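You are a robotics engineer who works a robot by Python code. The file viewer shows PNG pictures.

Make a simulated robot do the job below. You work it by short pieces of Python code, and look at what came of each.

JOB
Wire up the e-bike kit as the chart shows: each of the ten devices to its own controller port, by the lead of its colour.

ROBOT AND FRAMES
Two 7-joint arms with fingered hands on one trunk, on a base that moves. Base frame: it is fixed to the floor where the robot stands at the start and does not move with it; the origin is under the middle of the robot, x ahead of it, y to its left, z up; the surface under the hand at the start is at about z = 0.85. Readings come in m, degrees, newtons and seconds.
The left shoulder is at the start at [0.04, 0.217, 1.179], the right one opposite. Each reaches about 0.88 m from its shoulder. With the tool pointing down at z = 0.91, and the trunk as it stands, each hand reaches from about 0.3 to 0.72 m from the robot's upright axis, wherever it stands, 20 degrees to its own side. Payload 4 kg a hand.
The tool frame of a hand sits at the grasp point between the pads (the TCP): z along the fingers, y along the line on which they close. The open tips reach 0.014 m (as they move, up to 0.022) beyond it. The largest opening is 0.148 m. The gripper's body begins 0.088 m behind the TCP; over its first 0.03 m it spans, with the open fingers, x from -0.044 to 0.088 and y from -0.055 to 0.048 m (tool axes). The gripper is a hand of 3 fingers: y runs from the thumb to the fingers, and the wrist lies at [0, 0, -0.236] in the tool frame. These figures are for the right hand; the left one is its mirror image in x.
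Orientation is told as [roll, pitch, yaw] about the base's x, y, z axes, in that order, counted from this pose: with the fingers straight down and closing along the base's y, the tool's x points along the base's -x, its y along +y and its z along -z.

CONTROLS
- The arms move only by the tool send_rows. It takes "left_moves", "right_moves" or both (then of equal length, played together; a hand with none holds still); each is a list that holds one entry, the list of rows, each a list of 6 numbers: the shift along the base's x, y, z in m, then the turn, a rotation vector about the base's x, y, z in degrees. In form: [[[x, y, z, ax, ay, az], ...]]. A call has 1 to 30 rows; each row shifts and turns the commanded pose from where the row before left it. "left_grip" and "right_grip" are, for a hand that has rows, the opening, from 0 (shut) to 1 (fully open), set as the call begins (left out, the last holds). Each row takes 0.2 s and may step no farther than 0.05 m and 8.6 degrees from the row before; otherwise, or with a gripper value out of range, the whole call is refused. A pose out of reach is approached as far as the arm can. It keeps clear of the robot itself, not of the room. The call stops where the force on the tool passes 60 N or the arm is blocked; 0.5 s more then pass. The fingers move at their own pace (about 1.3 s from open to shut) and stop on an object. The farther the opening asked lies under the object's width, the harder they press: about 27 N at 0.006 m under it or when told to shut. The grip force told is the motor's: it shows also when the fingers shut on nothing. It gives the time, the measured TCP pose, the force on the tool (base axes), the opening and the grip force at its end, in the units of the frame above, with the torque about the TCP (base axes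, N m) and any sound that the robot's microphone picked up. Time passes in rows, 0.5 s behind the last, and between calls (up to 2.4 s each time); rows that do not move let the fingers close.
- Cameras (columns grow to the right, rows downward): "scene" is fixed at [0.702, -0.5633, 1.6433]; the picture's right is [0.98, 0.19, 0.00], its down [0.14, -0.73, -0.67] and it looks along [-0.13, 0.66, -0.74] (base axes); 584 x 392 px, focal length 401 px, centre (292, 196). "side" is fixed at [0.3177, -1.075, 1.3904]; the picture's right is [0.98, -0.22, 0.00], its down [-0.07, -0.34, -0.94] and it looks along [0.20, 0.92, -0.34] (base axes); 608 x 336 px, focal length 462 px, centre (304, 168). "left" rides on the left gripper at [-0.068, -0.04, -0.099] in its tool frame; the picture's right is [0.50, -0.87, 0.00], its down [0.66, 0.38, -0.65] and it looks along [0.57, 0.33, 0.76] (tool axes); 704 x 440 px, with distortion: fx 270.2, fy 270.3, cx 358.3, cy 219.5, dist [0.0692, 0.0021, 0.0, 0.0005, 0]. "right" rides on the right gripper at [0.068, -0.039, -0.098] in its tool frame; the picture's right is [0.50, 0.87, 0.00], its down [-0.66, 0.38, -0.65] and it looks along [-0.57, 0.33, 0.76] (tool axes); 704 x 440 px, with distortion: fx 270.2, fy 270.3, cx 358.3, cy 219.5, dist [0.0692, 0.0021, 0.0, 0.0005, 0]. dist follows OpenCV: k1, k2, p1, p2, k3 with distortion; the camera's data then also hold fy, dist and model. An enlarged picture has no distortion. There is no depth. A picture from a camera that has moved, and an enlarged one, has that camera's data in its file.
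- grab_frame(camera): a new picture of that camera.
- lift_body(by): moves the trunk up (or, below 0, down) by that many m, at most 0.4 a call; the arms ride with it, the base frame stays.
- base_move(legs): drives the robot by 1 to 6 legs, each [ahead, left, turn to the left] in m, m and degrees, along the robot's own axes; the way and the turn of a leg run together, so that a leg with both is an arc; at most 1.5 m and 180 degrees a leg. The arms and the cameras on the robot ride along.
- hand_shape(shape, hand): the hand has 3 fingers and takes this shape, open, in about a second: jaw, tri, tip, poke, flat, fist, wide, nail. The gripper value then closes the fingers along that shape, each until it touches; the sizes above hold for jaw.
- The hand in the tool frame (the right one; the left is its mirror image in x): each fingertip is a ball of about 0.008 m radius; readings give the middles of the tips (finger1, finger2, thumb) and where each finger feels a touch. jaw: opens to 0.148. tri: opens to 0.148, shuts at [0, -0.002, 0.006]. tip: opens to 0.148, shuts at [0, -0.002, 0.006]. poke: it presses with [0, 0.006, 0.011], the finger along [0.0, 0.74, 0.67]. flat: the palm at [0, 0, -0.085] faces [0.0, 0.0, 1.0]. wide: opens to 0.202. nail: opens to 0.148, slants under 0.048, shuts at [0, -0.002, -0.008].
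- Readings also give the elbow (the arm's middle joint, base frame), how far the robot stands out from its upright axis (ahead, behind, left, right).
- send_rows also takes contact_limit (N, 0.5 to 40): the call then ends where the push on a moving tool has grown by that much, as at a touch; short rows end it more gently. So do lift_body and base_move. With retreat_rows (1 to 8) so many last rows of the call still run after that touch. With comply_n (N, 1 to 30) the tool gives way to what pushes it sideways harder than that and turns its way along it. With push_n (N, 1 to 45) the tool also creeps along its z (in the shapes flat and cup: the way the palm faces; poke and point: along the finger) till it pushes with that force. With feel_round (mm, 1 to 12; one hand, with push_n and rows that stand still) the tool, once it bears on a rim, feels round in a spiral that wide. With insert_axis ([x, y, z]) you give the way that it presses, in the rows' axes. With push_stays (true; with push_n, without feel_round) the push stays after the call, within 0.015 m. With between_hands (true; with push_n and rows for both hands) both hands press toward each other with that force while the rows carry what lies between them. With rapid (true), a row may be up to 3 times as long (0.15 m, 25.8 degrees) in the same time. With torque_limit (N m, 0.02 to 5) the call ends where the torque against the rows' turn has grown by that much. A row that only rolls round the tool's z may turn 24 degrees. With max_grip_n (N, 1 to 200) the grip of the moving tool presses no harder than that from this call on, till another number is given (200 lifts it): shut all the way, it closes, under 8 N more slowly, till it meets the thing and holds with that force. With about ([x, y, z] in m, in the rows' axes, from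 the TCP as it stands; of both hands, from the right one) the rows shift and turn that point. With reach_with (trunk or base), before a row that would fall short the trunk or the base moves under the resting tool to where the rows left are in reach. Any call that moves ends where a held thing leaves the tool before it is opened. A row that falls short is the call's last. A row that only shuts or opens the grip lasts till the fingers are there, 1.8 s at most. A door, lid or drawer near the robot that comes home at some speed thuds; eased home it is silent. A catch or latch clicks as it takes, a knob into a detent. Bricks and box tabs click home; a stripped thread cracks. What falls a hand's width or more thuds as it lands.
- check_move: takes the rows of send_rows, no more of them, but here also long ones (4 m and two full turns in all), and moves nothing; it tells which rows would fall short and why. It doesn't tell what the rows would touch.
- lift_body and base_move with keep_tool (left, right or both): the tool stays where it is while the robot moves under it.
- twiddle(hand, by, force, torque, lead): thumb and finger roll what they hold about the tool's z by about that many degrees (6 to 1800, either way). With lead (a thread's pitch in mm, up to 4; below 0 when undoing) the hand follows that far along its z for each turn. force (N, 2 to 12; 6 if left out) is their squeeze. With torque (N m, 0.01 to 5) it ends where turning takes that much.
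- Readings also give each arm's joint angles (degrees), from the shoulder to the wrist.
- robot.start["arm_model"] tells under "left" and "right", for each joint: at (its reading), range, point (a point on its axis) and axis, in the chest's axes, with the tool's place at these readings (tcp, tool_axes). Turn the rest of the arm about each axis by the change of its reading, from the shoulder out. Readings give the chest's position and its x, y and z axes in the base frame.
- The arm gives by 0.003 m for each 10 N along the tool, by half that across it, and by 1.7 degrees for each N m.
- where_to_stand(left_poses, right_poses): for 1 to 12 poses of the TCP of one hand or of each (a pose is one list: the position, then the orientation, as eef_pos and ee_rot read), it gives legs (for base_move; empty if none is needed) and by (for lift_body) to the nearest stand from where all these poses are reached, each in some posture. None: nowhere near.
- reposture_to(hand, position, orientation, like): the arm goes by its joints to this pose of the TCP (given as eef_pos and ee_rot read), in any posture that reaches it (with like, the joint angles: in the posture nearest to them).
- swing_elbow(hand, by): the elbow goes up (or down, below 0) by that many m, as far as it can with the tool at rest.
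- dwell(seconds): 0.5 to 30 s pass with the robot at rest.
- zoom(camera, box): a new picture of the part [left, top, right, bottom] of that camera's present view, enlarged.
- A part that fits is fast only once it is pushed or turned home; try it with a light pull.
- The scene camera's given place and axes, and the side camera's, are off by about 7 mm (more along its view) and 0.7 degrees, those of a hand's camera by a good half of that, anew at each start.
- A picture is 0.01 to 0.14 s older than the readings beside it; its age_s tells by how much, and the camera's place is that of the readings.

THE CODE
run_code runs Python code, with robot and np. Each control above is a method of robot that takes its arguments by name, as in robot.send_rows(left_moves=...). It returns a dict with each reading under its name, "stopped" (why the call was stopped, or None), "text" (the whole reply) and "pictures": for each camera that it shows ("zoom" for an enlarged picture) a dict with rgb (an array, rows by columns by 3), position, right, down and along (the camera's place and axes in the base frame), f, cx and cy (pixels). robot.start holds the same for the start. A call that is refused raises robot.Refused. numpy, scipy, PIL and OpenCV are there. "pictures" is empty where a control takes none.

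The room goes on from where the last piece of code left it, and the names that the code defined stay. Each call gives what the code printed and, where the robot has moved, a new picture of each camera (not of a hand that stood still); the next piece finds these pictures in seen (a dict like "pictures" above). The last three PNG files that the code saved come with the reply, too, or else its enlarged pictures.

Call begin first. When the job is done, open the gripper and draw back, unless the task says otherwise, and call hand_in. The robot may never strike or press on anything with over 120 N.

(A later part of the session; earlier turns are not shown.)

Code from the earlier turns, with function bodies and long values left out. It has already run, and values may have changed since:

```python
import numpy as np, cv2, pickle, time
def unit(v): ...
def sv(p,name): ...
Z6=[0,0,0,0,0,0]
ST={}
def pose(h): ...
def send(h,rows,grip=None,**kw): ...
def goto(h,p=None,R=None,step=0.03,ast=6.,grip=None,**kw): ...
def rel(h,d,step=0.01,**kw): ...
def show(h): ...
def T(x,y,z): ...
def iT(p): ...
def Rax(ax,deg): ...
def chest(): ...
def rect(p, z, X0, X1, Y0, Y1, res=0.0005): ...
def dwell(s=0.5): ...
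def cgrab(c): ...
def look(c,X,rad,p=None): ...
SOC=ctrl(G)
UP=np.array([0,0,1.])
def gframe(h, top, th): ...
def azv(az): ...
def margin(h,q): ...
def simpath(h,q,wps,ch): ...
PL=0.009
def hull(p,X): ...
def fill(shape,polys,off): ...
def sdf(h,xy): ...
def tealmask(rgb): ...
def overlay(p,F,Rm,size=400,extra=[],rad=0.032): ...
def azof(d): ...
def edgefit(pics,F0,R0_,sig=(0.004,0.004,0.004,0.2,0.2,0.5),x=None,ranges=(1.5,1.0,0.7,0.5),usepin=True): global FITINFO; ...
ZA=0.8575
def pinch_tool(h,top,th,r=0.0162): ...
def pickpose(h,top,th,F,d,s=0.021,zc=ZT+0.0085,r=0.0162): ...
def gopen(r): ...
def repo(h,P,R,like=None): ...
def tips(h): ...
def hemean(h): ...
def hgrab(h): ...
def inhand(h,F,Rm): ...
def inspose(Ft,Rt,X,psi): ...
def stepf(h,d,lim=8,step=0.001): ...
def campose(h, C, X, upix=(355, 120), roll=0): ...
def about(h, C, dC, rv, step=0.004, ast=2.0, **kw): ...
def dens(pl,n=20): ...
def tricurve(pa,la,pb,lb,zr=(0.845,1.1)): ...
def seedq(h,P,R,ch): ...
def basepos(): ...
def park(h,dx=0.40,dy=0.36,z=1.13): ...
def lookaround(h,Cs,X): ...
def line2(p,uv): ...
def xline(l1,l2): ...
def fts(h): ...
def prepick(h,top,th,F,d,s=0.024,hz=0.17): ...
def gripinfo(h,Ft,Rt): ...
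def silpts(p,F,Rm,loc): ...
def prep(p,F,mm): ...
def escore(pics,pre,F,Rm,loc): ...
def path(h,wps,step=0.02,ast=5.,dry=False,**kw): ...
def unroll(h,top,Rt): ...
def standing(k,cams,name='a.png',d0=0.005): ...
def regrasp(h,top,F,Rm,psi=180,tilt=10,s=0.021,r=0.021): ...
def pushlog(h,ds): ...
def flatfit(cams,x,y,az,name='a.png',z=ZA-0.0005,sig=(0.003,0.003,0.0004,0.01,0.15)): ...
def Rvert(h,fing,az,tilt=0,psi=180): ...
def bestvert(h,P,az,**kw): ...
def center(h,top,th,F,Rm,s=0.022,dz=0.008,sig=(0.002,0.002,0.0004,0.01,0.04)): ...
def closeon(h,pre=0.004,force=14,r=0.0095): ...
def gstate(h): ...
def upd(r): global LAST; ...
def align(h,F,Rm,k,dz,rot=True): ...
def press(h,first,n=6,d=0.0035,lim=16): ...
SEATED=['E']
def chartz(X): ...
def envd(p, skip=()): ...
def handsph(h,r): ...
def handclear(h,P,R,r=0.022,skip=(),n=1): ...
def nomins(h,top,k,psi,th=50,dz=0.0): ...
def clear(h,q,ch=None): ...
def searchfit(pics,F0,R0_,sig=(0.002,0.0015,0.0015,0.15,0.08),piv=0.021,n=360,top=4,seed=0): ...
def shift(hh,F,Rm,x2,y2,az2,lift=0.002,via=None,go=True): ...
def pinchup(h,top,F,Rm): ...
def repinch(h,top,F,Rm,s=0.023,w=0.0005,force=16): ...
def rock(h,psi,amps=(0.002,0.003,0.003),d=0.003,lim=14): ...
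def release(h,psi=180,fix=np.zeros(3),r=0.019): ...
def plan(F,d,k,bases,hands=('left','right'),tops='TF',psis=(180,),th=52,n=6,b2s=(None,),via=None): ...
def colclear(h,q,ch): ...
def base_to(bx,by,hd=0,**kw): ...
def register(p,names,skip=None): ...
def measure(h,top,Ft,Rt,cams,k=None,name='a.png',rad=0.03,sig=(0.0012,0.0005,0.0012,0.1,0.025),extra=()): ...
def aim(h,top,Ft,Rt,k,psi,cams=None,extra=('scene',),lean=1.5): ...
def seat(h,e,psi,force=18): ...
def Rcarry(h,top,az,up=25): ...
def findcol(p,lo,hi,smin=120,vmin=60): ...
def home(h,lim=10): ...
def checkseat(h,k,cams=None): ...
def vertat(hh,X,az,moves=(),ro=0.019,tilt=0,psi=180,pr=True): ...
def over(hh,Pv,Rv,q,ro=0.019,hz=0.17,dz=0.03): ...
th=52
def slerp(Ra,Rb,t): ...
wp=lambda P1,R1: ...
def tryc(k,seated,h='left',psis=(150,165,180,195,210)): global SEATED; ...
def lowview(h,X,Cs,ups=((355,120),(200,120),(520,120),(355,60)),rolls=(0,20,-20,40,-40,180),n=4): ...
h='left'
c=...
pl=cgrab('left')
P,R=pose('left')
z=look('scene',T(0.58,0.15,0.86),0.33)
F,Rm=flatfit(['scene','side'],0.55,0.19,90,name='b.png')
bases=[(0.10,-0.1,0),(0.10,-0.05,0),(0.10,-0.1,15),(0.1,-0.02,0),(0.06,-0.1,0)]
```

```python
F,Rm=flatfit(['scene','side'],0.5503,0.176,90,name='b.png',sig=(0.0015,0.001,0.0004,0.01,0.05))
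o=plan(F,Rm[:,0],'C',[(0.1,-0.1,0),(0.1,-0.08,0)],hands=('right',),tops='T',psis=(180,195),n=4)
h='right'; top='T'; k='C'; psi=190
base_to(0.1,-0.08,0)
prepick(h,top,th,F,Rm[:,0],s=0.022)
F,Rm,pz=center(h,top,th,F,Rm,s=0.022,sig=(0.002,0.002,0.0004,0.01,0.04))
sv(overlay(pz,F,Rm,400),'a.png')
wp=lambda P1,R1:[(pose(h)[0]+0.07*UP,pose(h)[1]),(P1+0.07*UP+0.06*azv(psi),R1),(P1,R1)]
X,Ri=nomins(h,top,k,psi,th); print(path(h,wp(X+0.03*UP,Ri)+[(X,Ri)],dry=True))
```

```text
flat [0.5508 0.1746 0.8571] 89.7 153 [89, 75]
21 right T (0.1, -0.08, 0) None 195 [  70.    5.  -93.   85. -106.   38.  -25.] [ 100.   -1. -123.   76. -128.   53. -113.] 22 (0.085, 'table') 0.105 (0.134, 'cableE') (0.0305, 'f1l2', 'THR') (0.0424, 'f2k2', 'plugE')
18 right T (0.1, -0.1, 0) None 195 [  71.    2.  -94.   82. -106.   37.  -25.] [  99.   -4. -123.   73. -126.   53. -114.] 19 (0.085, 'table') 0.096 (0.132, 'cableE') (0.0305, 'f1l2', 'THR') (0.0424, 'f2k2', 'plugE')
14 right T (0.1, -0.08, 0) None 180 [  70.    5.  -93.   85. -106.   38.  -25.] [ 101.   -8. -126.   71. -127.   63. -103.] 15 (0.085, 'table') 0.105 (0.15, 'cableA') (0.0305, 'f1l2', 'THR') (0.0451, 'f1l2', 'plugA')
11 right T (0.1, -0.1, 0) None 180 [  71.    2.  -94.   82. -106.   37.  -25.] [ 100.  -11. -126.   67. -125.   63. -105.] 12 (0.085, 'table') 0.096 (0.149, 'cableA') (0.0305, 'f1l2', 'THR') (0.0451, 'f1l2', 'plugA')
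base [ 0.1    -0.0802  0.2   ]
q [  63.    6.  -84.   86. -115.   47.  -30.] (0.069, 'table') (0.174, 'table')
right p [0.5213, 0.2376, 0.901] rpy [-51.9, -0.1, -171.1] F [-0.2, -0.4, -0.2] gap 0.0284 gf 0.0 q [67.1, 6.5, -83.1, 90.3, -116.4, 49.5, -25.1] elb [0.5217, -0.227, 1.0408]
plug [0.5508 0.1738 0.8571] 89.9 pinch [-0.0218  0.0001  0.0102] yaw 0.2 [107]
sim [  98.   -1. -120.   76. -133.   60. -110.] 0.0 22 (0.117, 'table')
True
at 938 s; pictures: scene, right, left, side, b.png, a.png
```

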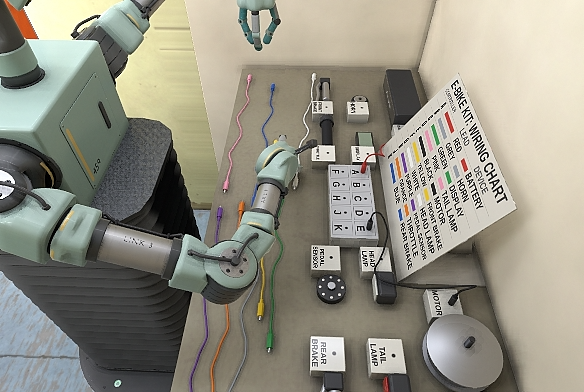

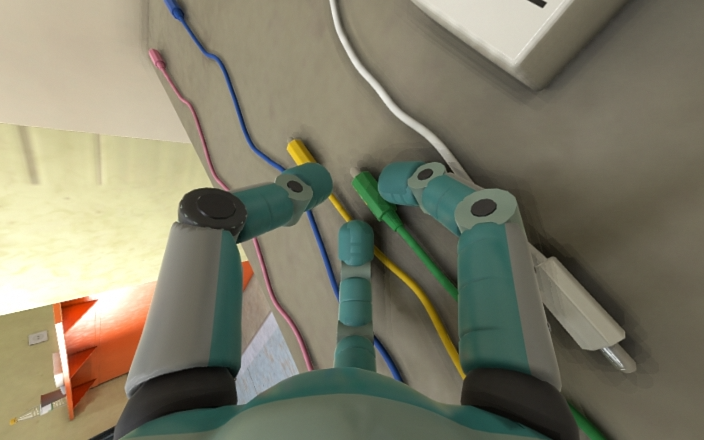

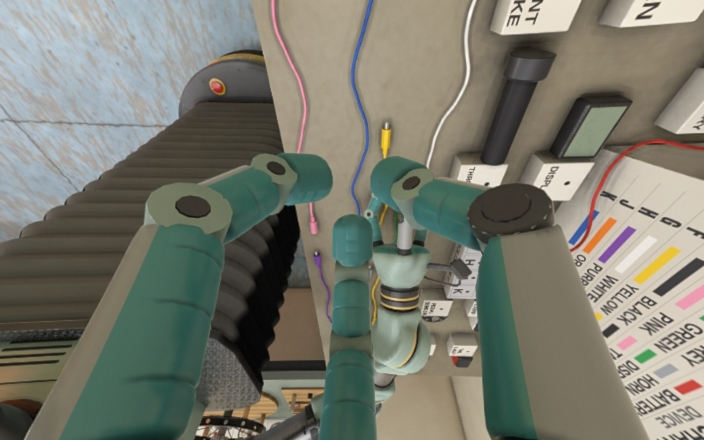

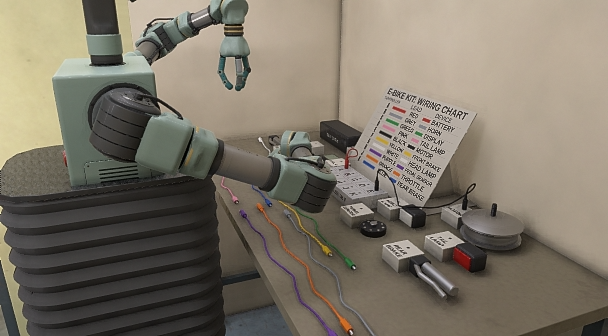

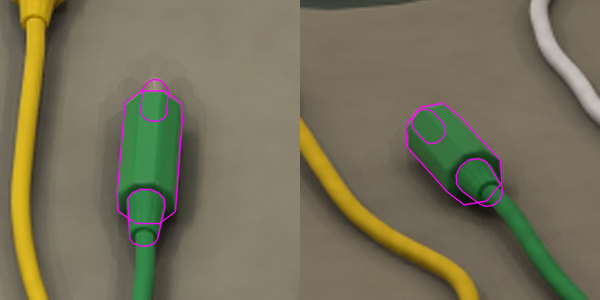

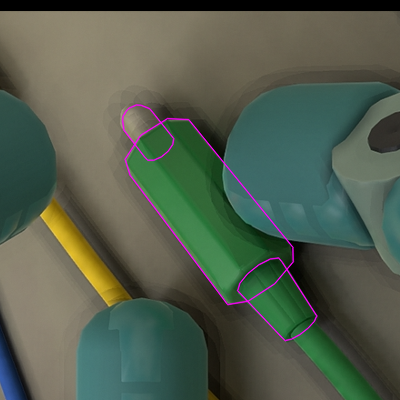

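```python
send(h,[Z6]*2,grip=gopen(0.0197))
F,Rm,Ft,Rt=pinchup(h,top,F,Rm)
P1,R1=inspose(Ft,Rt,SOC[k]+0.03*UP,psi)
assert path(h,wp(P1,R1),step=0.03,ast=7); gstate(h)
e,Ft,Rt=aim(h,top,Ft,Rt,k,psi,extra=('scene',)); print(iT(e)*1000)
```

```text
STOPPED: stopped in row 8 (right hand): the force on the tool changed by as much as was asked; the commanded pose now lies on the row's line, as far along as the tool got
touch1 0.8706 None
STOPPED: stopped in row 4 (right hand): the force on the tool changed by as much as was asked; the commanded pose now lies on the row's line, as far along as the tool got
touch2 0.8697 [1.3, 0.5, 2.4]
shut 0.8646 [-0.1, -1.04, 4.95] 13.5 [[0.0107, 0.0022, 0.0049], [-0.0112, 0.0018, 0.0047], [-0.0004, -0.0074, 0.0037]] [[0.0061, 0.0044, 0.0062], [-0.0052, 0.0031, 0.0063], [0.0004, -0.0036, 0.0069]]
946.8 gf 13.8 gap 0.0072 [[0.0094, 0.0015, 0.0041], [-0.0103, 0.0018, 0.0034], [-0.0001, -0.0037, 0.0037]] [[0.0061, 0.0043, 0.0104], [-0.0054, 0.0033, 0.0083], None]
946.8 d [-0.001  0.996  0.085] x [-1.1 -0.1 -0.3 -5.   0.4] score 42 [46] | theta 47 pinch [-19.5   0.5   4.6] | tip-hole None []
sim [ 102.   -1. -123.   82. -138.   60. -102.] 0.0 22 (0.118, 'table')
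954.1 gf 14.1 gap 0.007 [[0.0094, 0.0015, 0.0041], [-0.0103, 0.0018, 0.0034], [0.0002, -0.0043, 0.0022]] [[0.005, 0.0035, 0.0107], [-0.0057, 0.0033, 0.0105], None]
954.1 d [-0.031 -0.011 -0.999] x [-0.4  0.1 -0.3 -1.6  0.6] score 33 [43] | theta 46 pinch [-19.    0.3   4.9] | tip-hole [ 1.3  1.9 23.8] [(5, [0.7, -0.1, 0.3])]
955.4 d [ 0.023  0.014 -1.   ] x [-0.3  0.1 -0.1 -0.4  0.3] score 37 [43] | theta 45 pinch [-18.6   0.3   4.9] | tip-hole [-0.5  0.7  8. ] [(5, [1.2, 0.0, -0.1])]
956.0 d [ 0.011  0.018 -1.   ] x [-0.2  0.   0.  -0.7 -0.1] score 36 [43] | theta 45 pinch [-18.3   0.4   4.8] | tip-hole [-0.3 -0.1  4.6] [(5, [0.4, -0.4, 0.8]), None]
[ 0.1844  0.0969 -4.5569]
at 956 s; pictures: scene, right, side, b.png, a.png
```

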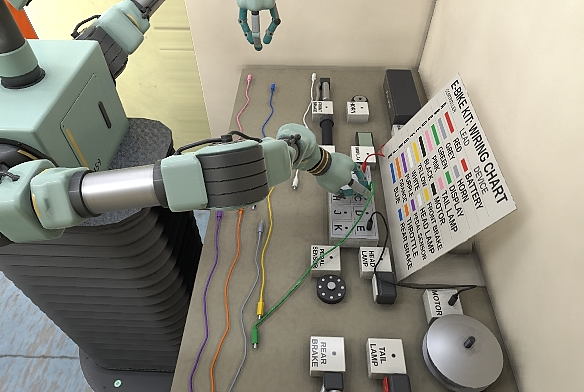

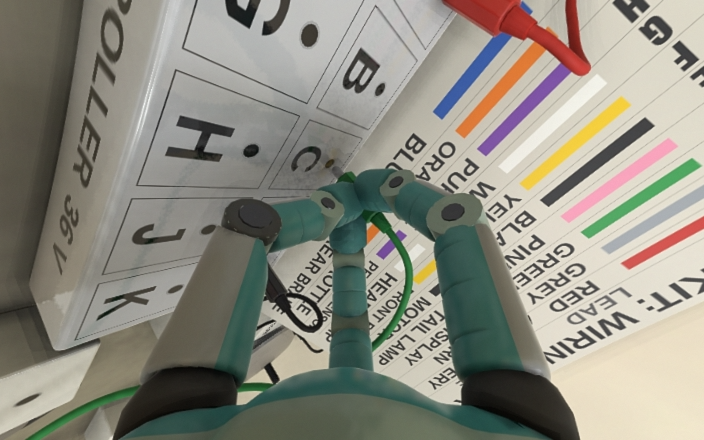

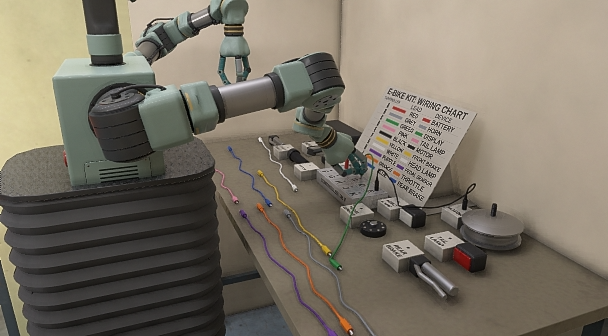

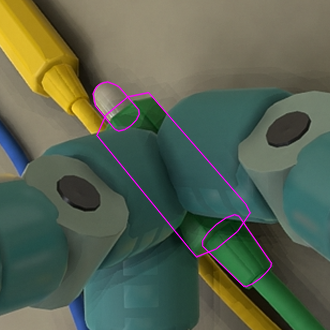

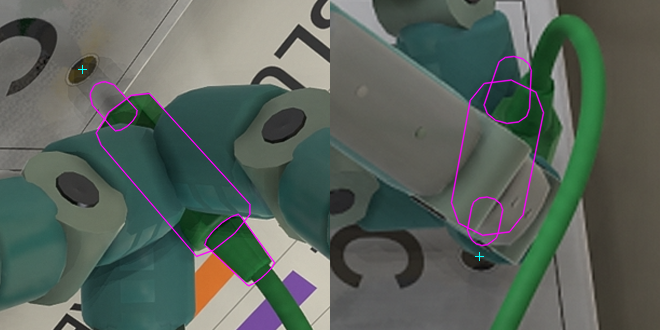

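```python
p,Pc,Rc=hgrab(h); Fe=Pc+Rc@Ft; Re=Rc@Rt
ims=[]
for c_ in ('side','left'):
    q_=look(c_,Fe-0.005*Re[:,0],0.07); ims.append(overlay(q_,Fe,Re,450,extra=[SOC[k]],rad=0.03))
sv(np.hstack(ims),'a.png')
```

```text
at 956 s; pictures: a.png
```

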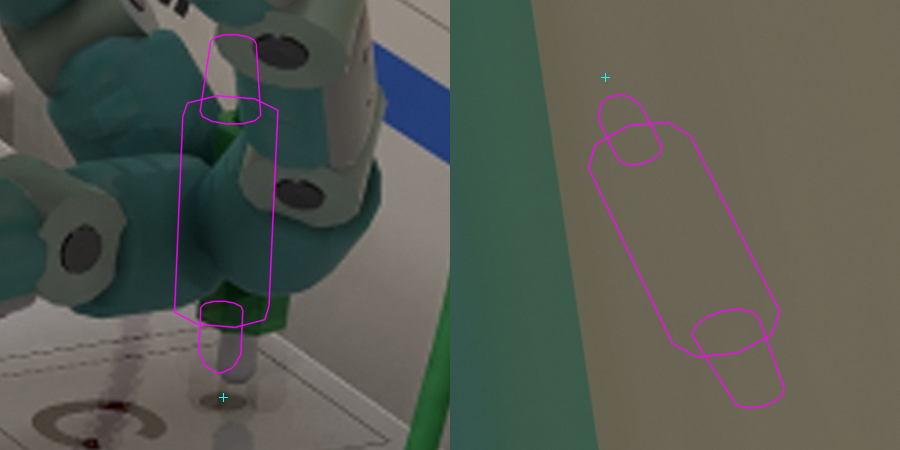

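```python
dv=unit(Fe-p['position']); Ft=Ft+Rc.T@(0.0028*dv)
F,Rm,Ft,Rt=measure(h,top,Ft,Rt,[h,'side'],k,name='a.png',sig=(0.0015,0.0006,0.0015,0.08,0.025),extra=('scene',))
```

```text
956.0 d [ 0.027  0.014 -1.   ] x [-0.   0.9  0.7  0.8  0.4] score 56 [45, 36] | theta 46 pinch [-19.6  -0.4   6.2] | tip-hole [ 1.7 -0.8  3.4] [(5, [0.4, -0.4, 0.8]), (2, [-0.0, 0.3, 0.4]), None]
at 956 s; pictures: a.png
```

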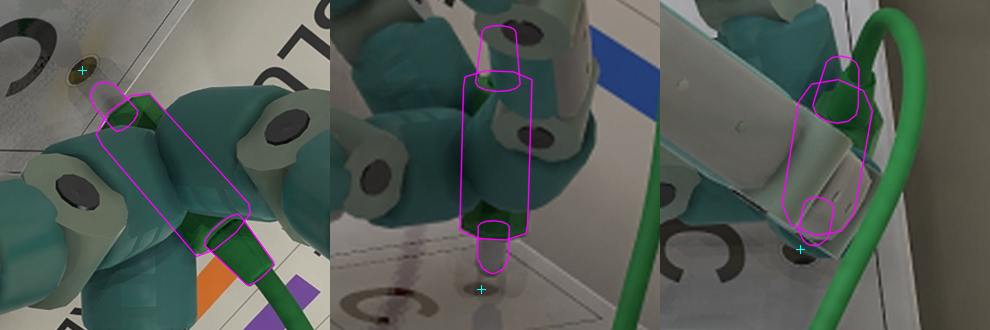

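```python
def seat(h,e,psi,force=18):
    rows=[[float(e[0]),float(e[1]),float(e[2]+0.0028),0,0,0],Z6]+[[0,0,-0.002,0,0,0]]*3; res='end'
    for i in range(5):
        r=send(h,rows,max_grip_n=force if i else 14); f=iT(r[h+'_force']); print(ST['time_s'],iT(pose(h)[0]),'F',f.round(1),'gf',ST[h+'_gripper_force'],r.get(h+'_touch'))
        if 'snap' in r['text']: return 'snap'
        if r['stopped'] or r.get(h+'_touch') is None: return 'lost'
        if f[2]>6.5: break
        rows=[[float(v) for v in (-0.0003*azv(psi)-0.0017*UP)]+[0,0,0]]*2
    return rock(h,psi)
e=SOC[k]-(F+PL*Rm[:,0])
res=seat(h,e,psi); print(res)
if res=='snap':
    home(h); release(h,psi); checkseat(h,k,[h,'side'])
```

```text
957.3 [ 0.7504 -0.008   0.9182] F [ 0.3 -0.6  3.7] gf 14.6 [[0.0052, 0.0037, 0.0113], [-0.0063, 0.0025, 0.0096], None]
958.3 [ 0.7514 -0.0061  0.9148] F [ 0.5 -0.2  3. ] gf 18.5 [[0.0047, 0.003, 0.0117], [-0.0069, 0.0024, 0.0113], None]
959.0 [ 0.7515 -0.0062  0.9144] F [-1.9  1.3  7. ] gf 18.7 [[0.0055, 0.0028, 0.0115], [-0.0079, 0.0034, 0.0114], None]
STOPPED: stopped in row 3 (right hand): the held thing left the tool; the commanded pose is now the measured one
rock 960.0 [ 0.7493 -0.0071  0.9121] F [-0.9 -0.7  2.2] [[0.0044, 0.002, 0.0098], [-0.0063, 0.0023, 0.0098], None]
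lost
at 960 s; pictures: scene, right, side
```

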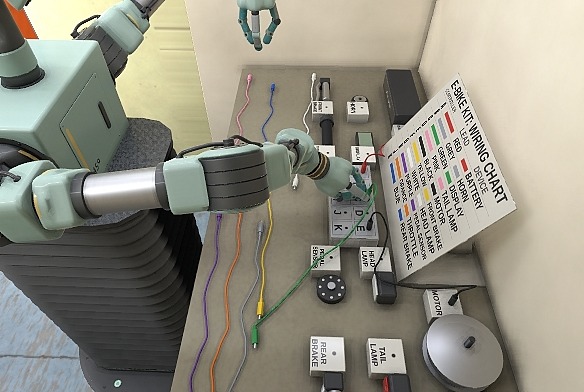

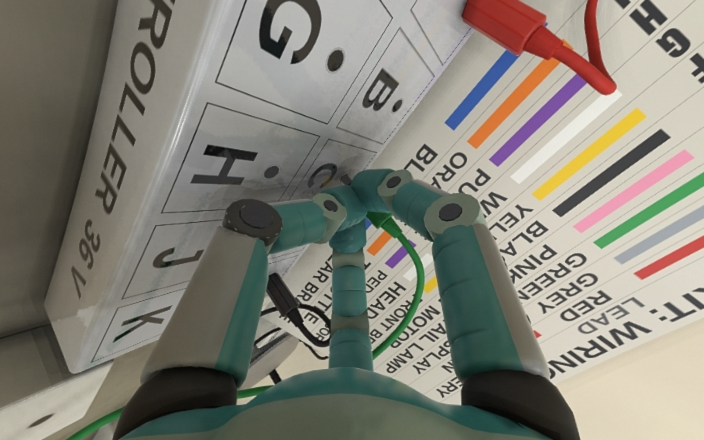

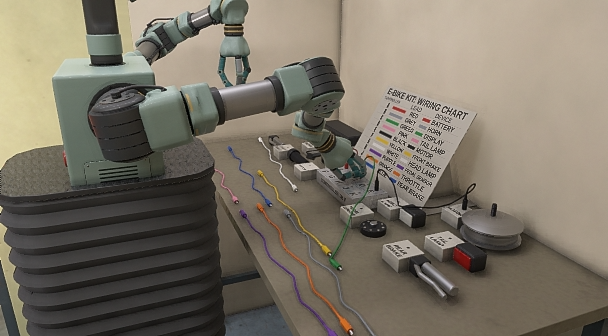

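```python
gstate(h)
ims=[look(c_,SOC[k]+0.015*UP,0.045)['rgb'] for c_ in ('side','scene',h)]
sv(np.hstack([cv2.resize(i,(int(i.shape[1]*336/i.shape[0]),336)) for i in ims]),'b.png')
F,Rm=standing(k,['side',h])
```

```text
960.0 gf 17.7 gap 0.0073 [[0.0093, 0.0008, 0.0039], [-0.0092, 0.0005, 0.0037], [-0.0001, -0.0022, 0.0013]] [[0.0044, 0.002, 0.0098], [-0.0063, 0.0023, 0.0098], None]
reg [None, [0.9, 1.0, 0.3]]
C face-hole mm [0.3 0.3 5.5] d [-0.015  0.004 -1.   ] 41 [18, 47]
at 960 s; pictures: b.png, a.png
```

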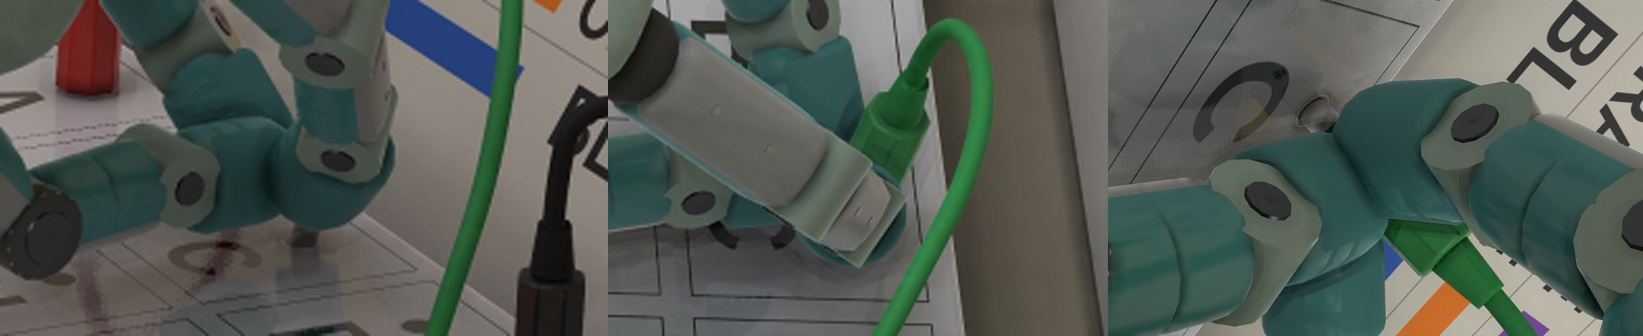

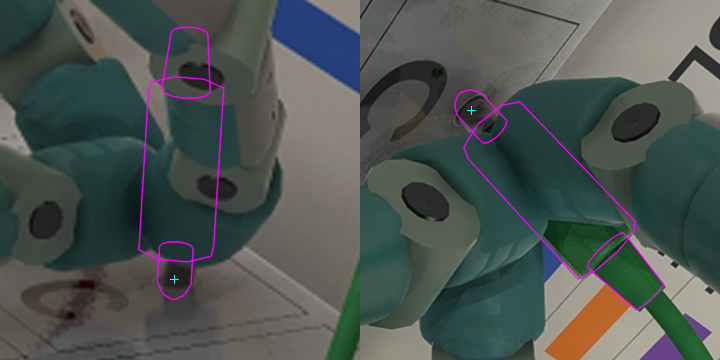

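```python
def cage(h,top,F,Rm,s=0.023,w=0.0005,r=0.018):
    p,Pc,Rc=hgrab(h); Gm,u=gframe(h,top,52); M=Pc+Rc@(np.array([0,0,0.0045])-u*0.0035)
    wv=Rc@Gm[:,2]; wv=unit(wv-UP*wv[2]); e=F-s*Rm[:,0]+w*wv-M; print('move',(iT(e)*1000).round(1))
    rows=[Z6]+[[float(v) for v in e/4]+[0,0,0]]*4
    rr=send(h,rows,grip=gopen(r)); print(iT(rr[h+'_force']).round(1),rr.get(h+'_touch'),fts(h))
cage(h,top,F,Rm)
F,Rm=standing(k,['side',h])
```

```text
move [6.9 1.9 8.2]
[ 0.4 -0.3  0.6] None [[0.0157, 0.009, 0.0062], [-0.0149, 0.0095, 0.0056], [0.0001, -0.0193, 0.0057]]
reg [None, [0.5, 0.4, 0.2]]
C face-hole mm [ 1.  -0.1  5.5] d [-0.103  0.01  -0.995] 144 [71, 83]
at 962 s; pictures: scene, right, side, a.png
```

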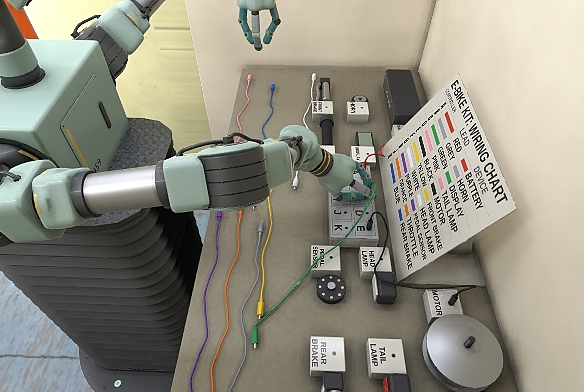

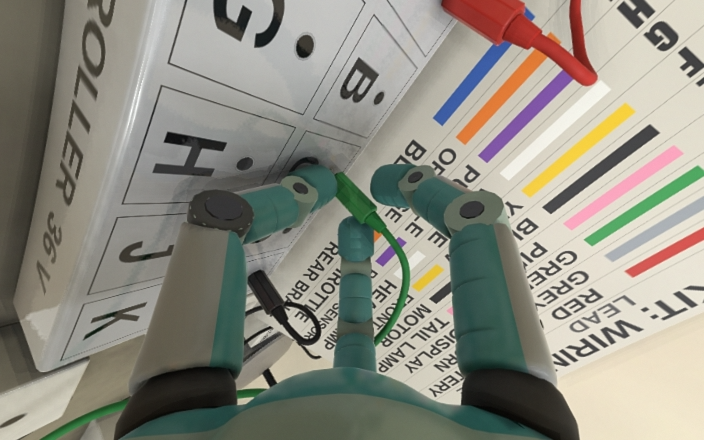

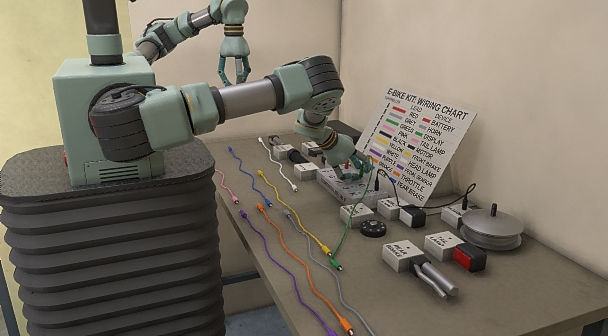

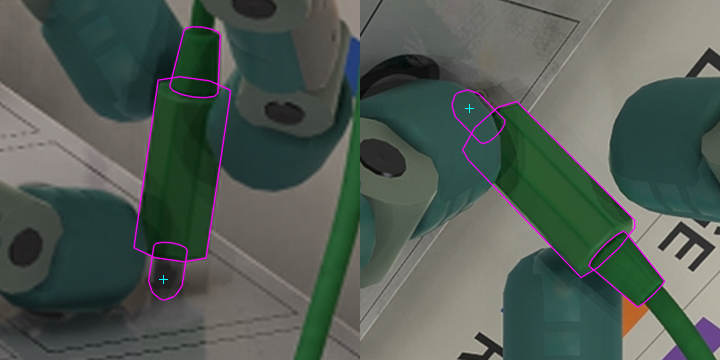

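```python
repinch(h,top,F,Rm,s=0.022,w=0.0,force=18)
top_=F-0.022*Rm[:,0]; fix=SOC[k]-top_; fix[2]=0; print(iT(fix))
res=press(h,fix,n=2,lim=7); print(res)
if res in('limit','end'): res=rock(h,psi); print(res)
if res=='snap':
    home(h); release(h,psi); checkseat(h,k,[h,'side'])
```

```text
move [ 2.7 -1.7  0.2]
965.0 gf 13.9 gap 0.0152 [[0.011, 0.006, 0.0055], [-0.0118, 0.0054, 0.0044], [0.0005, -0.0165, 0.0043]] [[0.0061, 0.0048, 0.0041], [-0.006, 0.0054, 0.0041], [-0.0003, -0.0136, 0.0108]]
[-2.3083  0.384   0.3   ]
[-0.0033  0.0003  0.    ]
966.2 [ 0.7555 -0.0071  0.9179] F [-3.4 -0.7  5.6] gf 17.8 [[0.0061, 0.0055, 0.0039], [-0.007, 0.0049, 0.0044], [0.0015, -0.0121, 0.0102]]
967.2 [ 0.7551 -0.0075  0.9158] F [-3.7 -1.7  8.4] gf 18.2 [[0.0056, 0.0045, 0.0042], [-0.0065, 0.0056, 0.0037], [0.0008, -0.0101, 0.0094]]
limit
rock 969.6 [ 0.7545 -0.0067  0.9148] F [-5.8 -1.5 11.2] [[0.0054, 0.0066, 0.0036], [-0.0059, 0.0072, 0.0036], [0.0007, -0.0097, 0.0115]]
rock 972.0 [ 0.7544 -0.0071  0.9155] F [-4.4 -0.2  9.2] [[0.006, 0.0071, 0.0039], [-0.0054, 0.007, 0.0038], [-0.0002, -0.0092, 0.0099]]
  >> heard: snap
rock 974.3 [ 0.7542 -0.0072  0.9108] F [-4.9 -0.6  8.6] [[0.0056, 0.0073, 0.0038], [-0.0066, 0.0068, 0.004], [0.0001, -0.0087, 0.0096]]
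snap
home [ 0.7545 -0.0076  0.9111] [-5.4 -0.8 12.2] True
unloaded [-5.5 -1.8  5.2]
[-1.   0.4  0.2] [None, None, [-0.0001, -0.015, 0.01]]
C face-hole mm [-0.2 -0.   0.1] d [ 0.023  0.05  -0.998] 141 [78, 77]
at 980 s; pictures: scene, right, side, a.png
```

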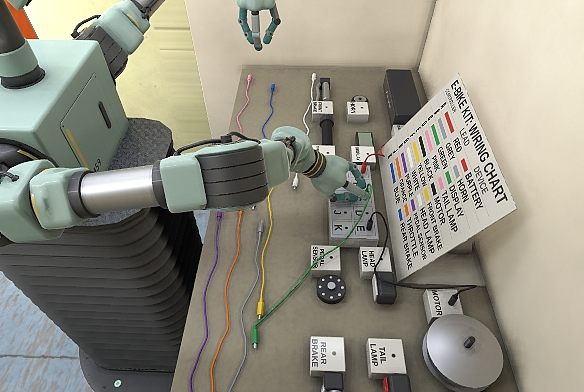

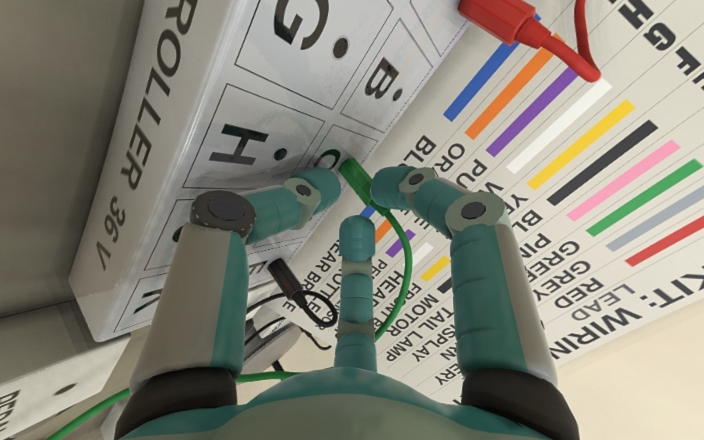

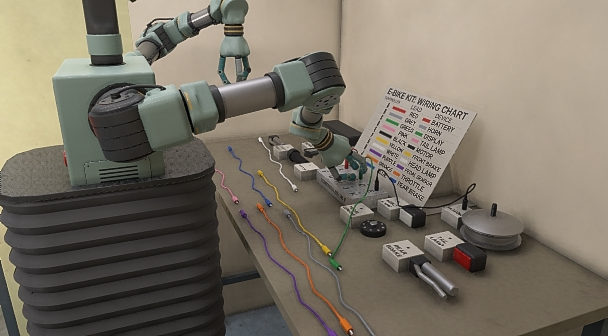

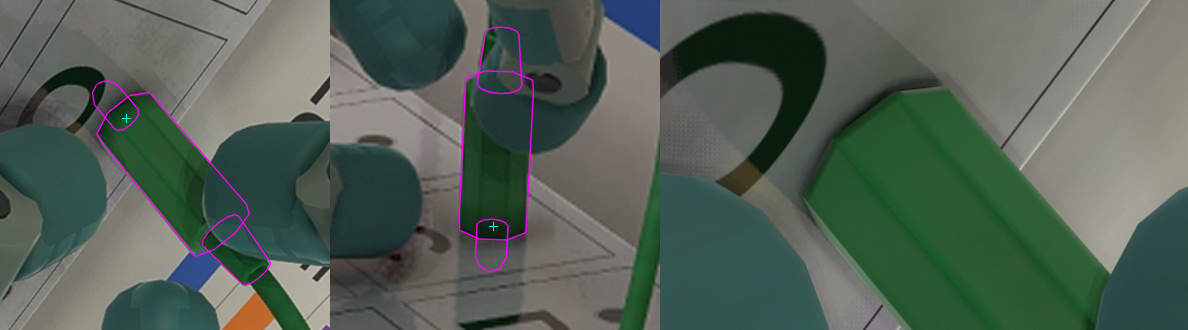

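```python
SEATED.append('C')
def withdraw(h,psi):
    r=rel(h,0.04*azv(psi)+0.04*UP,step=0.008,contact_limit=2.5); assert not r['stopped']
    r=rel(h,0.04*azv(psi)+0.09*UP,step=0.018); dwell()
withdraw(h,psi)
z=look('scene',T(0.6,-0.25,0.86),0.3); sv(rect(z,0.853,0.38,0.85,-0.55,0.1,res=0.0006),'a.png')
```

```text
at 985 s; pictures: scene, right, side, a.png
```

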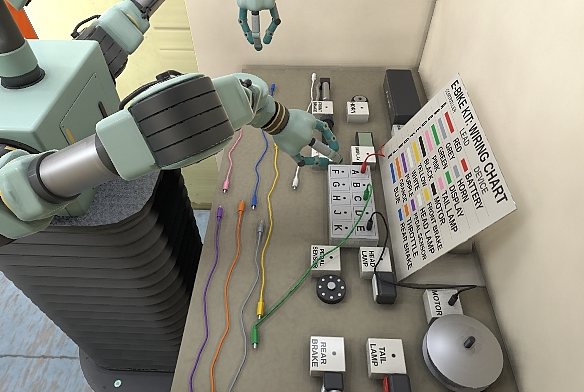

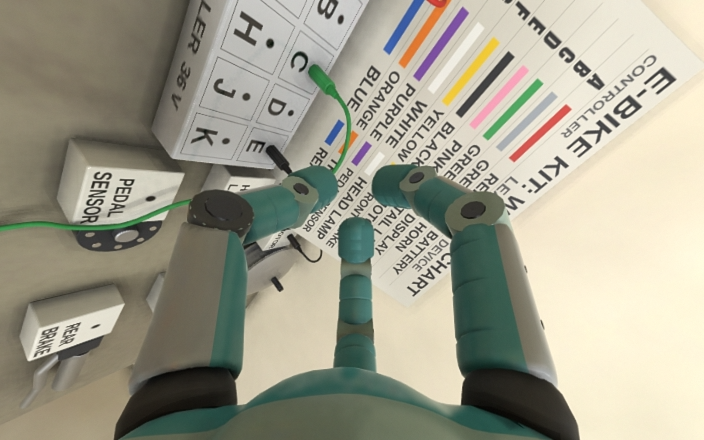

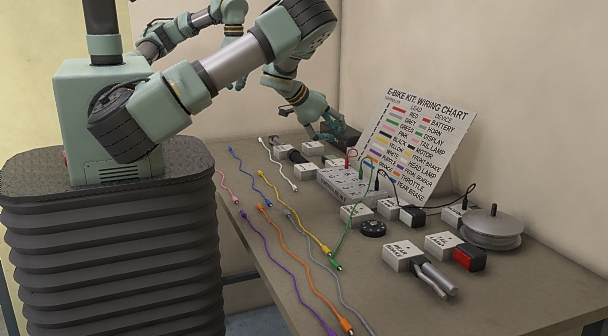

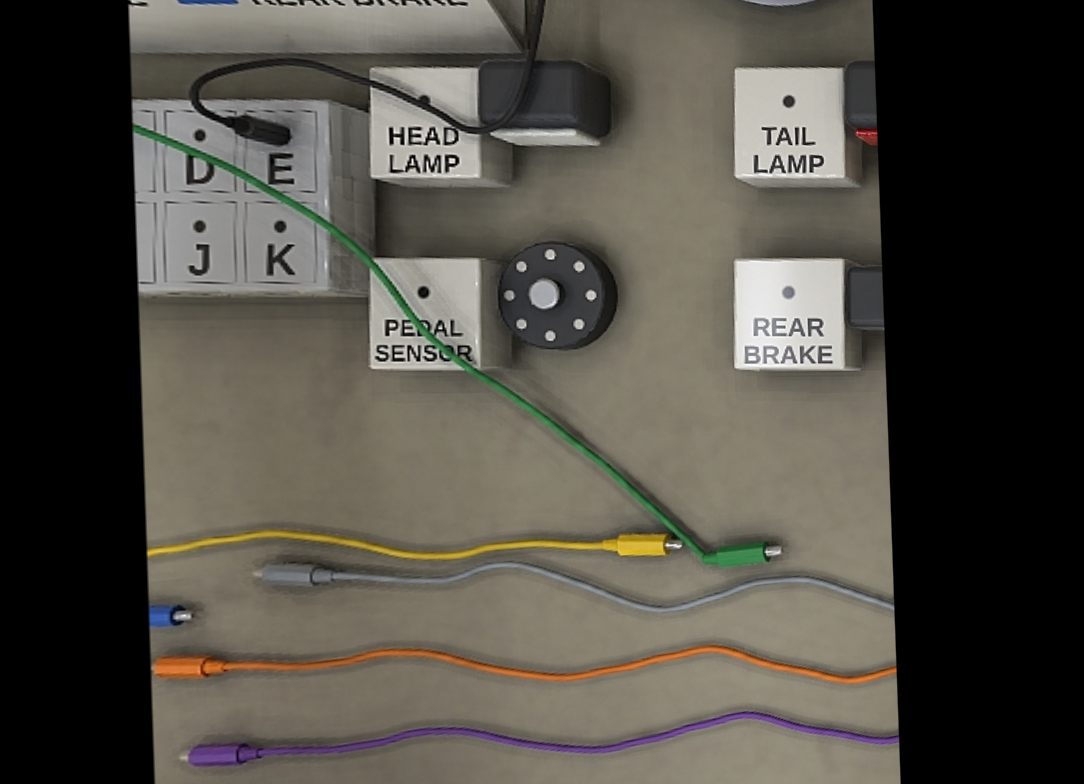

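```python
F,Rm=flatfit(['scene','side'],0.5185,-0.361,-87,name='b.png',sig=(0.002,0.002,0.0004,0.01,0.08))
bases=[(0.10,-0.2,0),(0.10,-0.28,0),(0.06,-0.25,0),(0.10,-0.2,-15),(0.1,-0.13,-15),(0.1,-0.13,0)]
for x2,y2,a2 in [(0.572,-0.325,-95)]:
    o=plan(T(x2,y2,ZA),azv(a2),'DISP',bases,hands=('left',),tops='T',psis=(165,180),n=5)
shift('right',F,Rm,0.572,-0.325,-95,go=False,ro=0.02)
```

```text
flat [ 0.5204 -0.3628  0.8578] -83.2 201 [131, 89]
11 left T (0.1, -0.2, 0) None 180 [ 72.  22. -93.  90. -82.  42. -57.] [  96.   49. -117.   84. -126.   45. -141.] 28 (0.073, 'PED') 0.161 (0.123, 'cableA') (-0.0029, 'f2k2', 'ped') (0.0188, 'Tk2', 'THR')
10 left T (0.1, -0.2, -15) None 180 [  58.   41.  -75.  104. -103.   48.  -43.] [  90.   75. -106.   97. -137.   54. -141.] 24 (0.073, 'PED') 0.18 (0.126, 'cableA') (-0.0029, 'f2k2', 'ped') (0.0188, 'Tk2', 'THR')
6 left T (0.1, -0.13, 0) None 180 [ 74.  12. -97.  83. -82.  38. -52.] [  99.   42. -122.   88. -133.   48. -126.] 21 (0.073, 'PED') 0.132 (0.125, 'cableA') (-0.0029, 'f2k2', 'ped') (0.0188, 'Tk2', 'THR')
4 left T (0.1, -0.13, -15) None 180 [  61.   31.  -77.   98. -109.   48.  -37.] [  95.   68. -113.  102. -144.   59. -128.] 18 (0.07, 'table') 0.166 (0.127, 'cableA') (-0.0029, 'f2k2', 'ped') (0.0188, 'Tk2', 'THR')
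3 left T (0.1, -0.13, 0) None 165 [ 74.  12. -97.  83. -82.  38. -52.] [  96.   46. -117.   84. -116.   40. -154.] 18 (0.073, 'PED') 0.132 (0.139, 'cableA') (-0.0029, 'f2k2', 'ped') (0.02, 'Tk1', 'display')
('F', 90, (0.032, 'f1l2', 'REAR')) [  90.   55. -107.  119. -124.   90.  -89.] (0.172, 'table')
at 985 s; pictures: b.png
```

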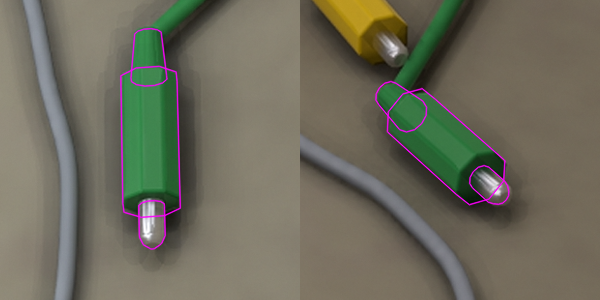

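```python
def shift(hh,F,Rm,x2,y2,az2,lift=0.002,via=None,go=True,ro=0.021,sds=(90,-90),off=0.004,along=0.014,refine=True):
    Cc=F-along*Rm[:,0]; az0=azof(Rm[:,0]); da=(az2-az0+180)%360-180 if abs(az2-az0)>200 else az2-az0; C2=T(x2,y2,Cc[2])-along*azv(az2); c=[]
    for sd in sds:
        for fing in 'TFG':
            az=az0+sd; Rv=Rvert(hh,fing,az); Pv=Cc+0.0085*UP-off*azv(az); R2=Rax(UP,da)@Rv; P2=C2+Rax(UP,da)@(Pv-Cc)
            q=seedq(hh,Pv,Rv,chest())
            if q is None: continue
            o,w,mm,_=simpath(hh,q,[((Pv+P2)/2,Rax(UP,da/2)@Rv),(P2,R2)],chest())
            if w>0.002: continue
            hc=min(handclear(hh,Pv,Rv,ro),handclear(hh,P2,R2,ro))
            c.append((min(hc[0],0.012)*2000+min(mm,margin(hh,q),25)-abs(q[6]-ST[hh+'_joint angles'][6])*0.02,fing,sd,hc,Pv,Rv,q))
    b=max(c,key=lambda t:t[0]); print(b[1:4],b[6].round(0),clear(hh,b[6])); Pv,Rv,q=b[4:]
    if not go: return
    assert b[3][0]>-0.0015
    over(hh,Pv,Rv,q,ro,dz=0.025)
    if refine:
        p,Pc,Rc=hgrab(hh); pz=look(hh,Cc,0.05,p)
        F2,Rm2,x,sc,n=searchfit([pz],F,Rm,sig=(0.001,0.0015,0.0003,0.01,0.03),piv=0.014,n=120,top=2)
        d=(F2-along*Rm2[:,0]-Cc)-(Pc-pose(hh)[0]); d[2]=0; print('refine',(iT(d)*1000).round(1),n); sv(overlay(pz,F2,Rm2,300),'b.png')
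        if np.linalg.norm(d)<0.004 and n[0]>40: Pv=Pv+d; Cc=Cc+d
    r=goto(hh,Pv+0.012*UP,Rv,step=0.004,contact_limit=2.5)
    r=rel(hh,[0,0,-0.018],step=0.002,contact_limit=2.5); print(pose(hh)[0],r.get(hh+'_touch'))
    if pose(hh)[0][2]>Pv[2]+0.0028: print('stopped high'); return False
    r=send(hh,[Z6]*5,grip=gopen(0.011),max_grip_n=8); print(ST[hh+'_gripper_force'],fts(hh),r.get(hh+'_touch'))
    rel(hh,[0,0,lift],step=0.006); Cn=Cc+lift*UP; pts=[T(*v,Cn[2]) for v in (via or [])]+[C2+lift*UP]
    L=np.cumsum([0]+[np.linalg.norm(b-a) for a,b in zip([Cn]+pts,pts)])
    for i,Cx in enumerate(pts):
        r=about(hh,Cn,Cx-Cn,np.radians(da*(L[i+1]-L[i])/L[-1])*UP,step=0.012,ast=6); Cn=Cx
        if r['stopped']: break
    print(r.get(hh+'_touch'))
    if lift>0.003: rel(hh,[0,0,-lift],step=0.004,contact_limit=2.5)
    send(hh,[Z6]*3,grip=gopen(ro)); rel(hh,[0,0,0.06],step=0.012); dwell(); return True
print(shift('right',F,Rm,0.568,-0.345,-95,ro=0.0195,sds=(-90,),off=0.0052))
sv(look('scene',T(0.57,-0.3,0.86),0.15),'a.png')
```

```text
('G', -90, (0.0255, 'f1l2', 'REAR')) [  77.   55.  -88.  117. -133.  103.  -37.] (0.172, 'table')
sim [  84.   55.  -92.  117. -128.  103.  -37.] 0.0 25 (0.197, 'table')
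refine [0.3 2.6 0. ] [72]
STOPPED: stopped in row 8 (right hand): the force on the tool changed by as much as was asked; the commanded pose now lies on the row's line, as far along as the tool got
[ 0.5734 -0.2593  0.8647] [None, [-0.0152, 0.0063, 0.0127], None]
7.6 [[0.0103, 0.0032, 0.0031], [-0.0139, 0.0081, 0.0063], [0.0003, -0.0127, 0.0038]] [[0.0062, 0.0061, 0.0057], [-0.0102, 0.0051, 0.0081], [-0.0048, -0.0086, 0.0065]]
[[0.0041, 0.0049, 0.0093], [-0.0086, 0.0046, 0.0077], [-0.0041, -0.007, 0.0059]]
True
at 1001 s; pictures: scene, right, side, b.png, a.png
```

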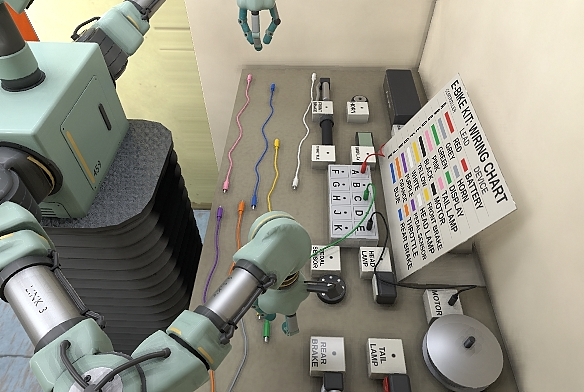

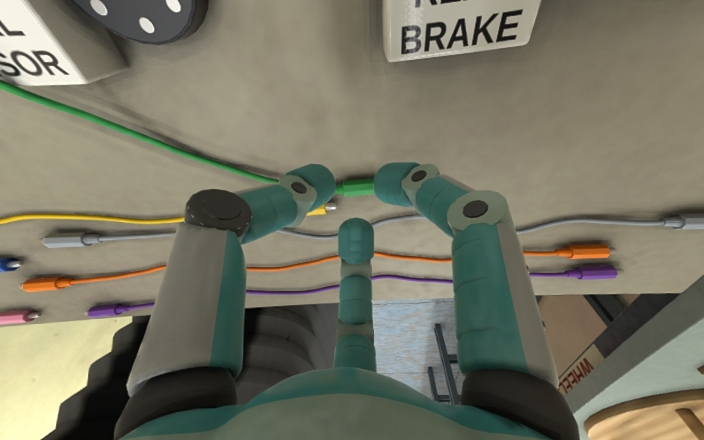

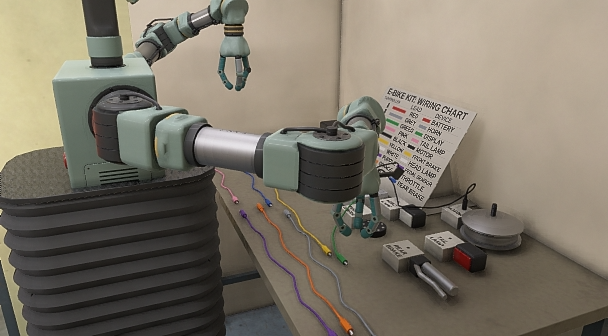

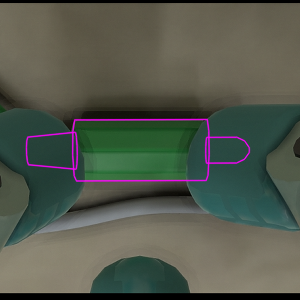

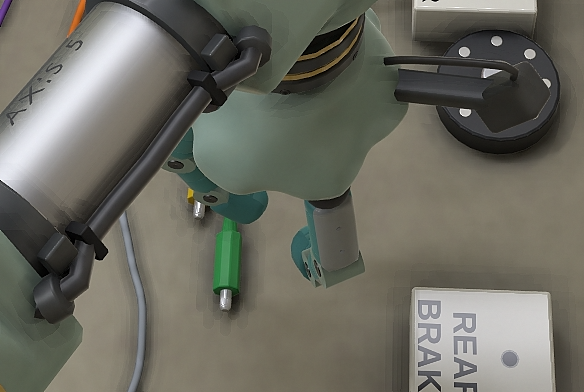

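```python
park('right',dx=0.36,dy=0.42)
z=look('scene',T(0.6,-0.25,0.86),0.3); sv(rect(z,0.853,0.45,0.85,-0.5,0.05,res=0.0006),'a.png')
pr=cgrab('right')
F,Rm=flatfit(['scene','side'],0.545,-0.345,-90,name='b.png',sig=(0.003,0.004,0.0004,0.01,0.1))
```

```text
right p [0.5366, -0.4202, 1.1302] rpy [0.3, 0.1, 69.2] F [0.7, 0.8, 0.3] gap 0.0233 gf 0.0 q [125.8, 74.3, -96.3, 110.3, -130.6, 148.4, 9.1] elb [0.3421, -0.5882, 1.2494]
flat [ 0.541  -0.3484  0.8574] -88.7 200 [130, 91]
at 1005 s; pictures: scene, right, side, a.png, b.png
```

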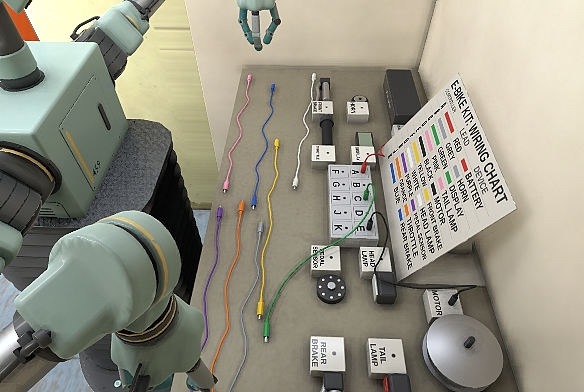

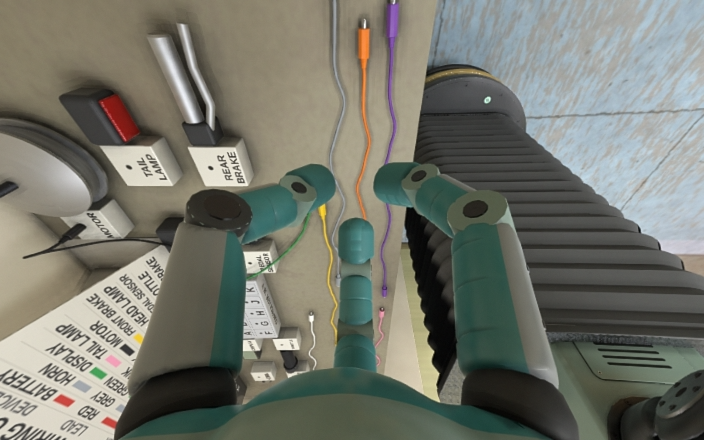

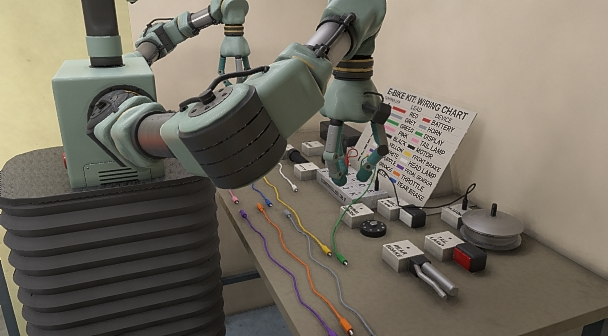

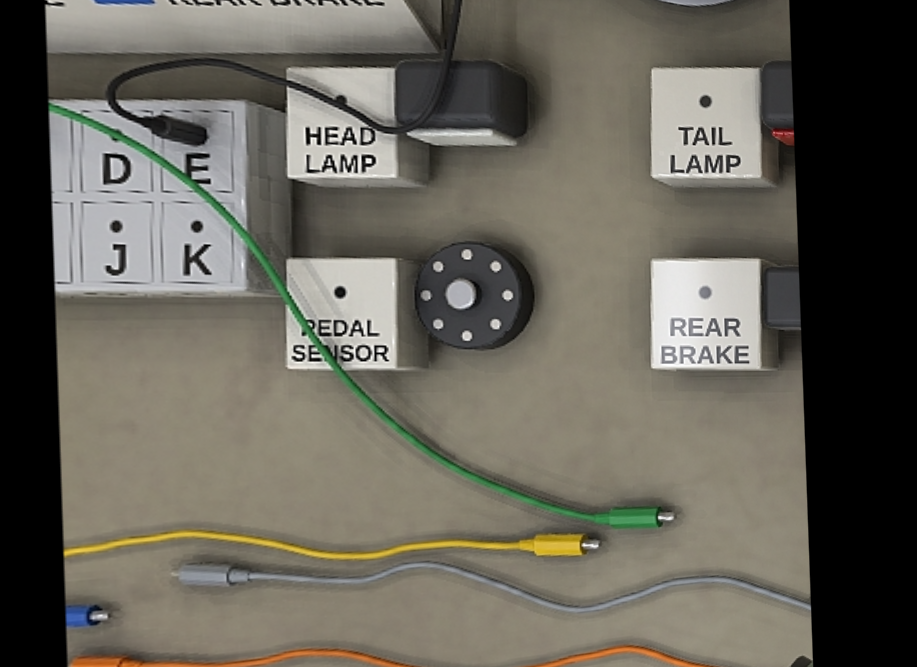

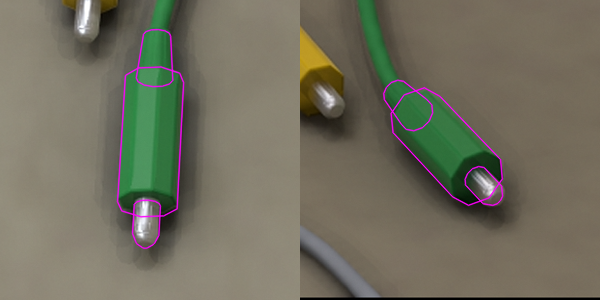

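```python
Fg,Rg=F,Rm
F,Rm=flatfit(['scene','side'],0.5255,0.241,90,name='a.png',sig=(0.003,0.002,0.0004,0.01,0.08))
print(shift('left',F,Rm,0.535,iT(F)[1]+0.068,90,ro=0.021,refine=True))
z=look('scene',T(0.6,-0.25,0.86),0.3); sv(rect(z,0.853,0.45,0.85,-0.5,0.05,res=0.0006),'c.png')
```

```text
flat [0.5259 0.2431 0.8571] 91.1 77 [91, 7]
('T', -90, (0.0508, 'Tk2', 'throttle')) [  81.   60.  -94.  116. -129.   98.   27.] (0.11, 'wall')
sim [  85.   61.  -94.  117. -127.  101.   26.] 0.0 26 (0.109, 'wall')
refine [ 0.1 -0.3  0. ] [104]
STOPPED: stopped in row 8 (left hand): the force on the tool changed by as much as was asked; the commanded pose now lies on the row's line, as far along as the tool got
[0.4789 0.3092 0.8644] [[-0.017, 0.0093, 0.0147], None, None]
7.8 [[-0.0084, 0.0066, 0.0035], [0.008, 0.0069, 0.004], [0.0002, -0.0165, 0.0062]] [[-0.0077, 0.0009, 0.0055], [0.0077, 0.001, 0.0057], [0.0004, -0.011, 0.0069]]
[[-0.0058, 0.0019, 0.0077], [0.0062, 0.002, 0.0064], [0.0008, -0.01, 0.0067]]
True
at 1021 s; pictures: scene, left, side, a.png, b.png, c.png
```

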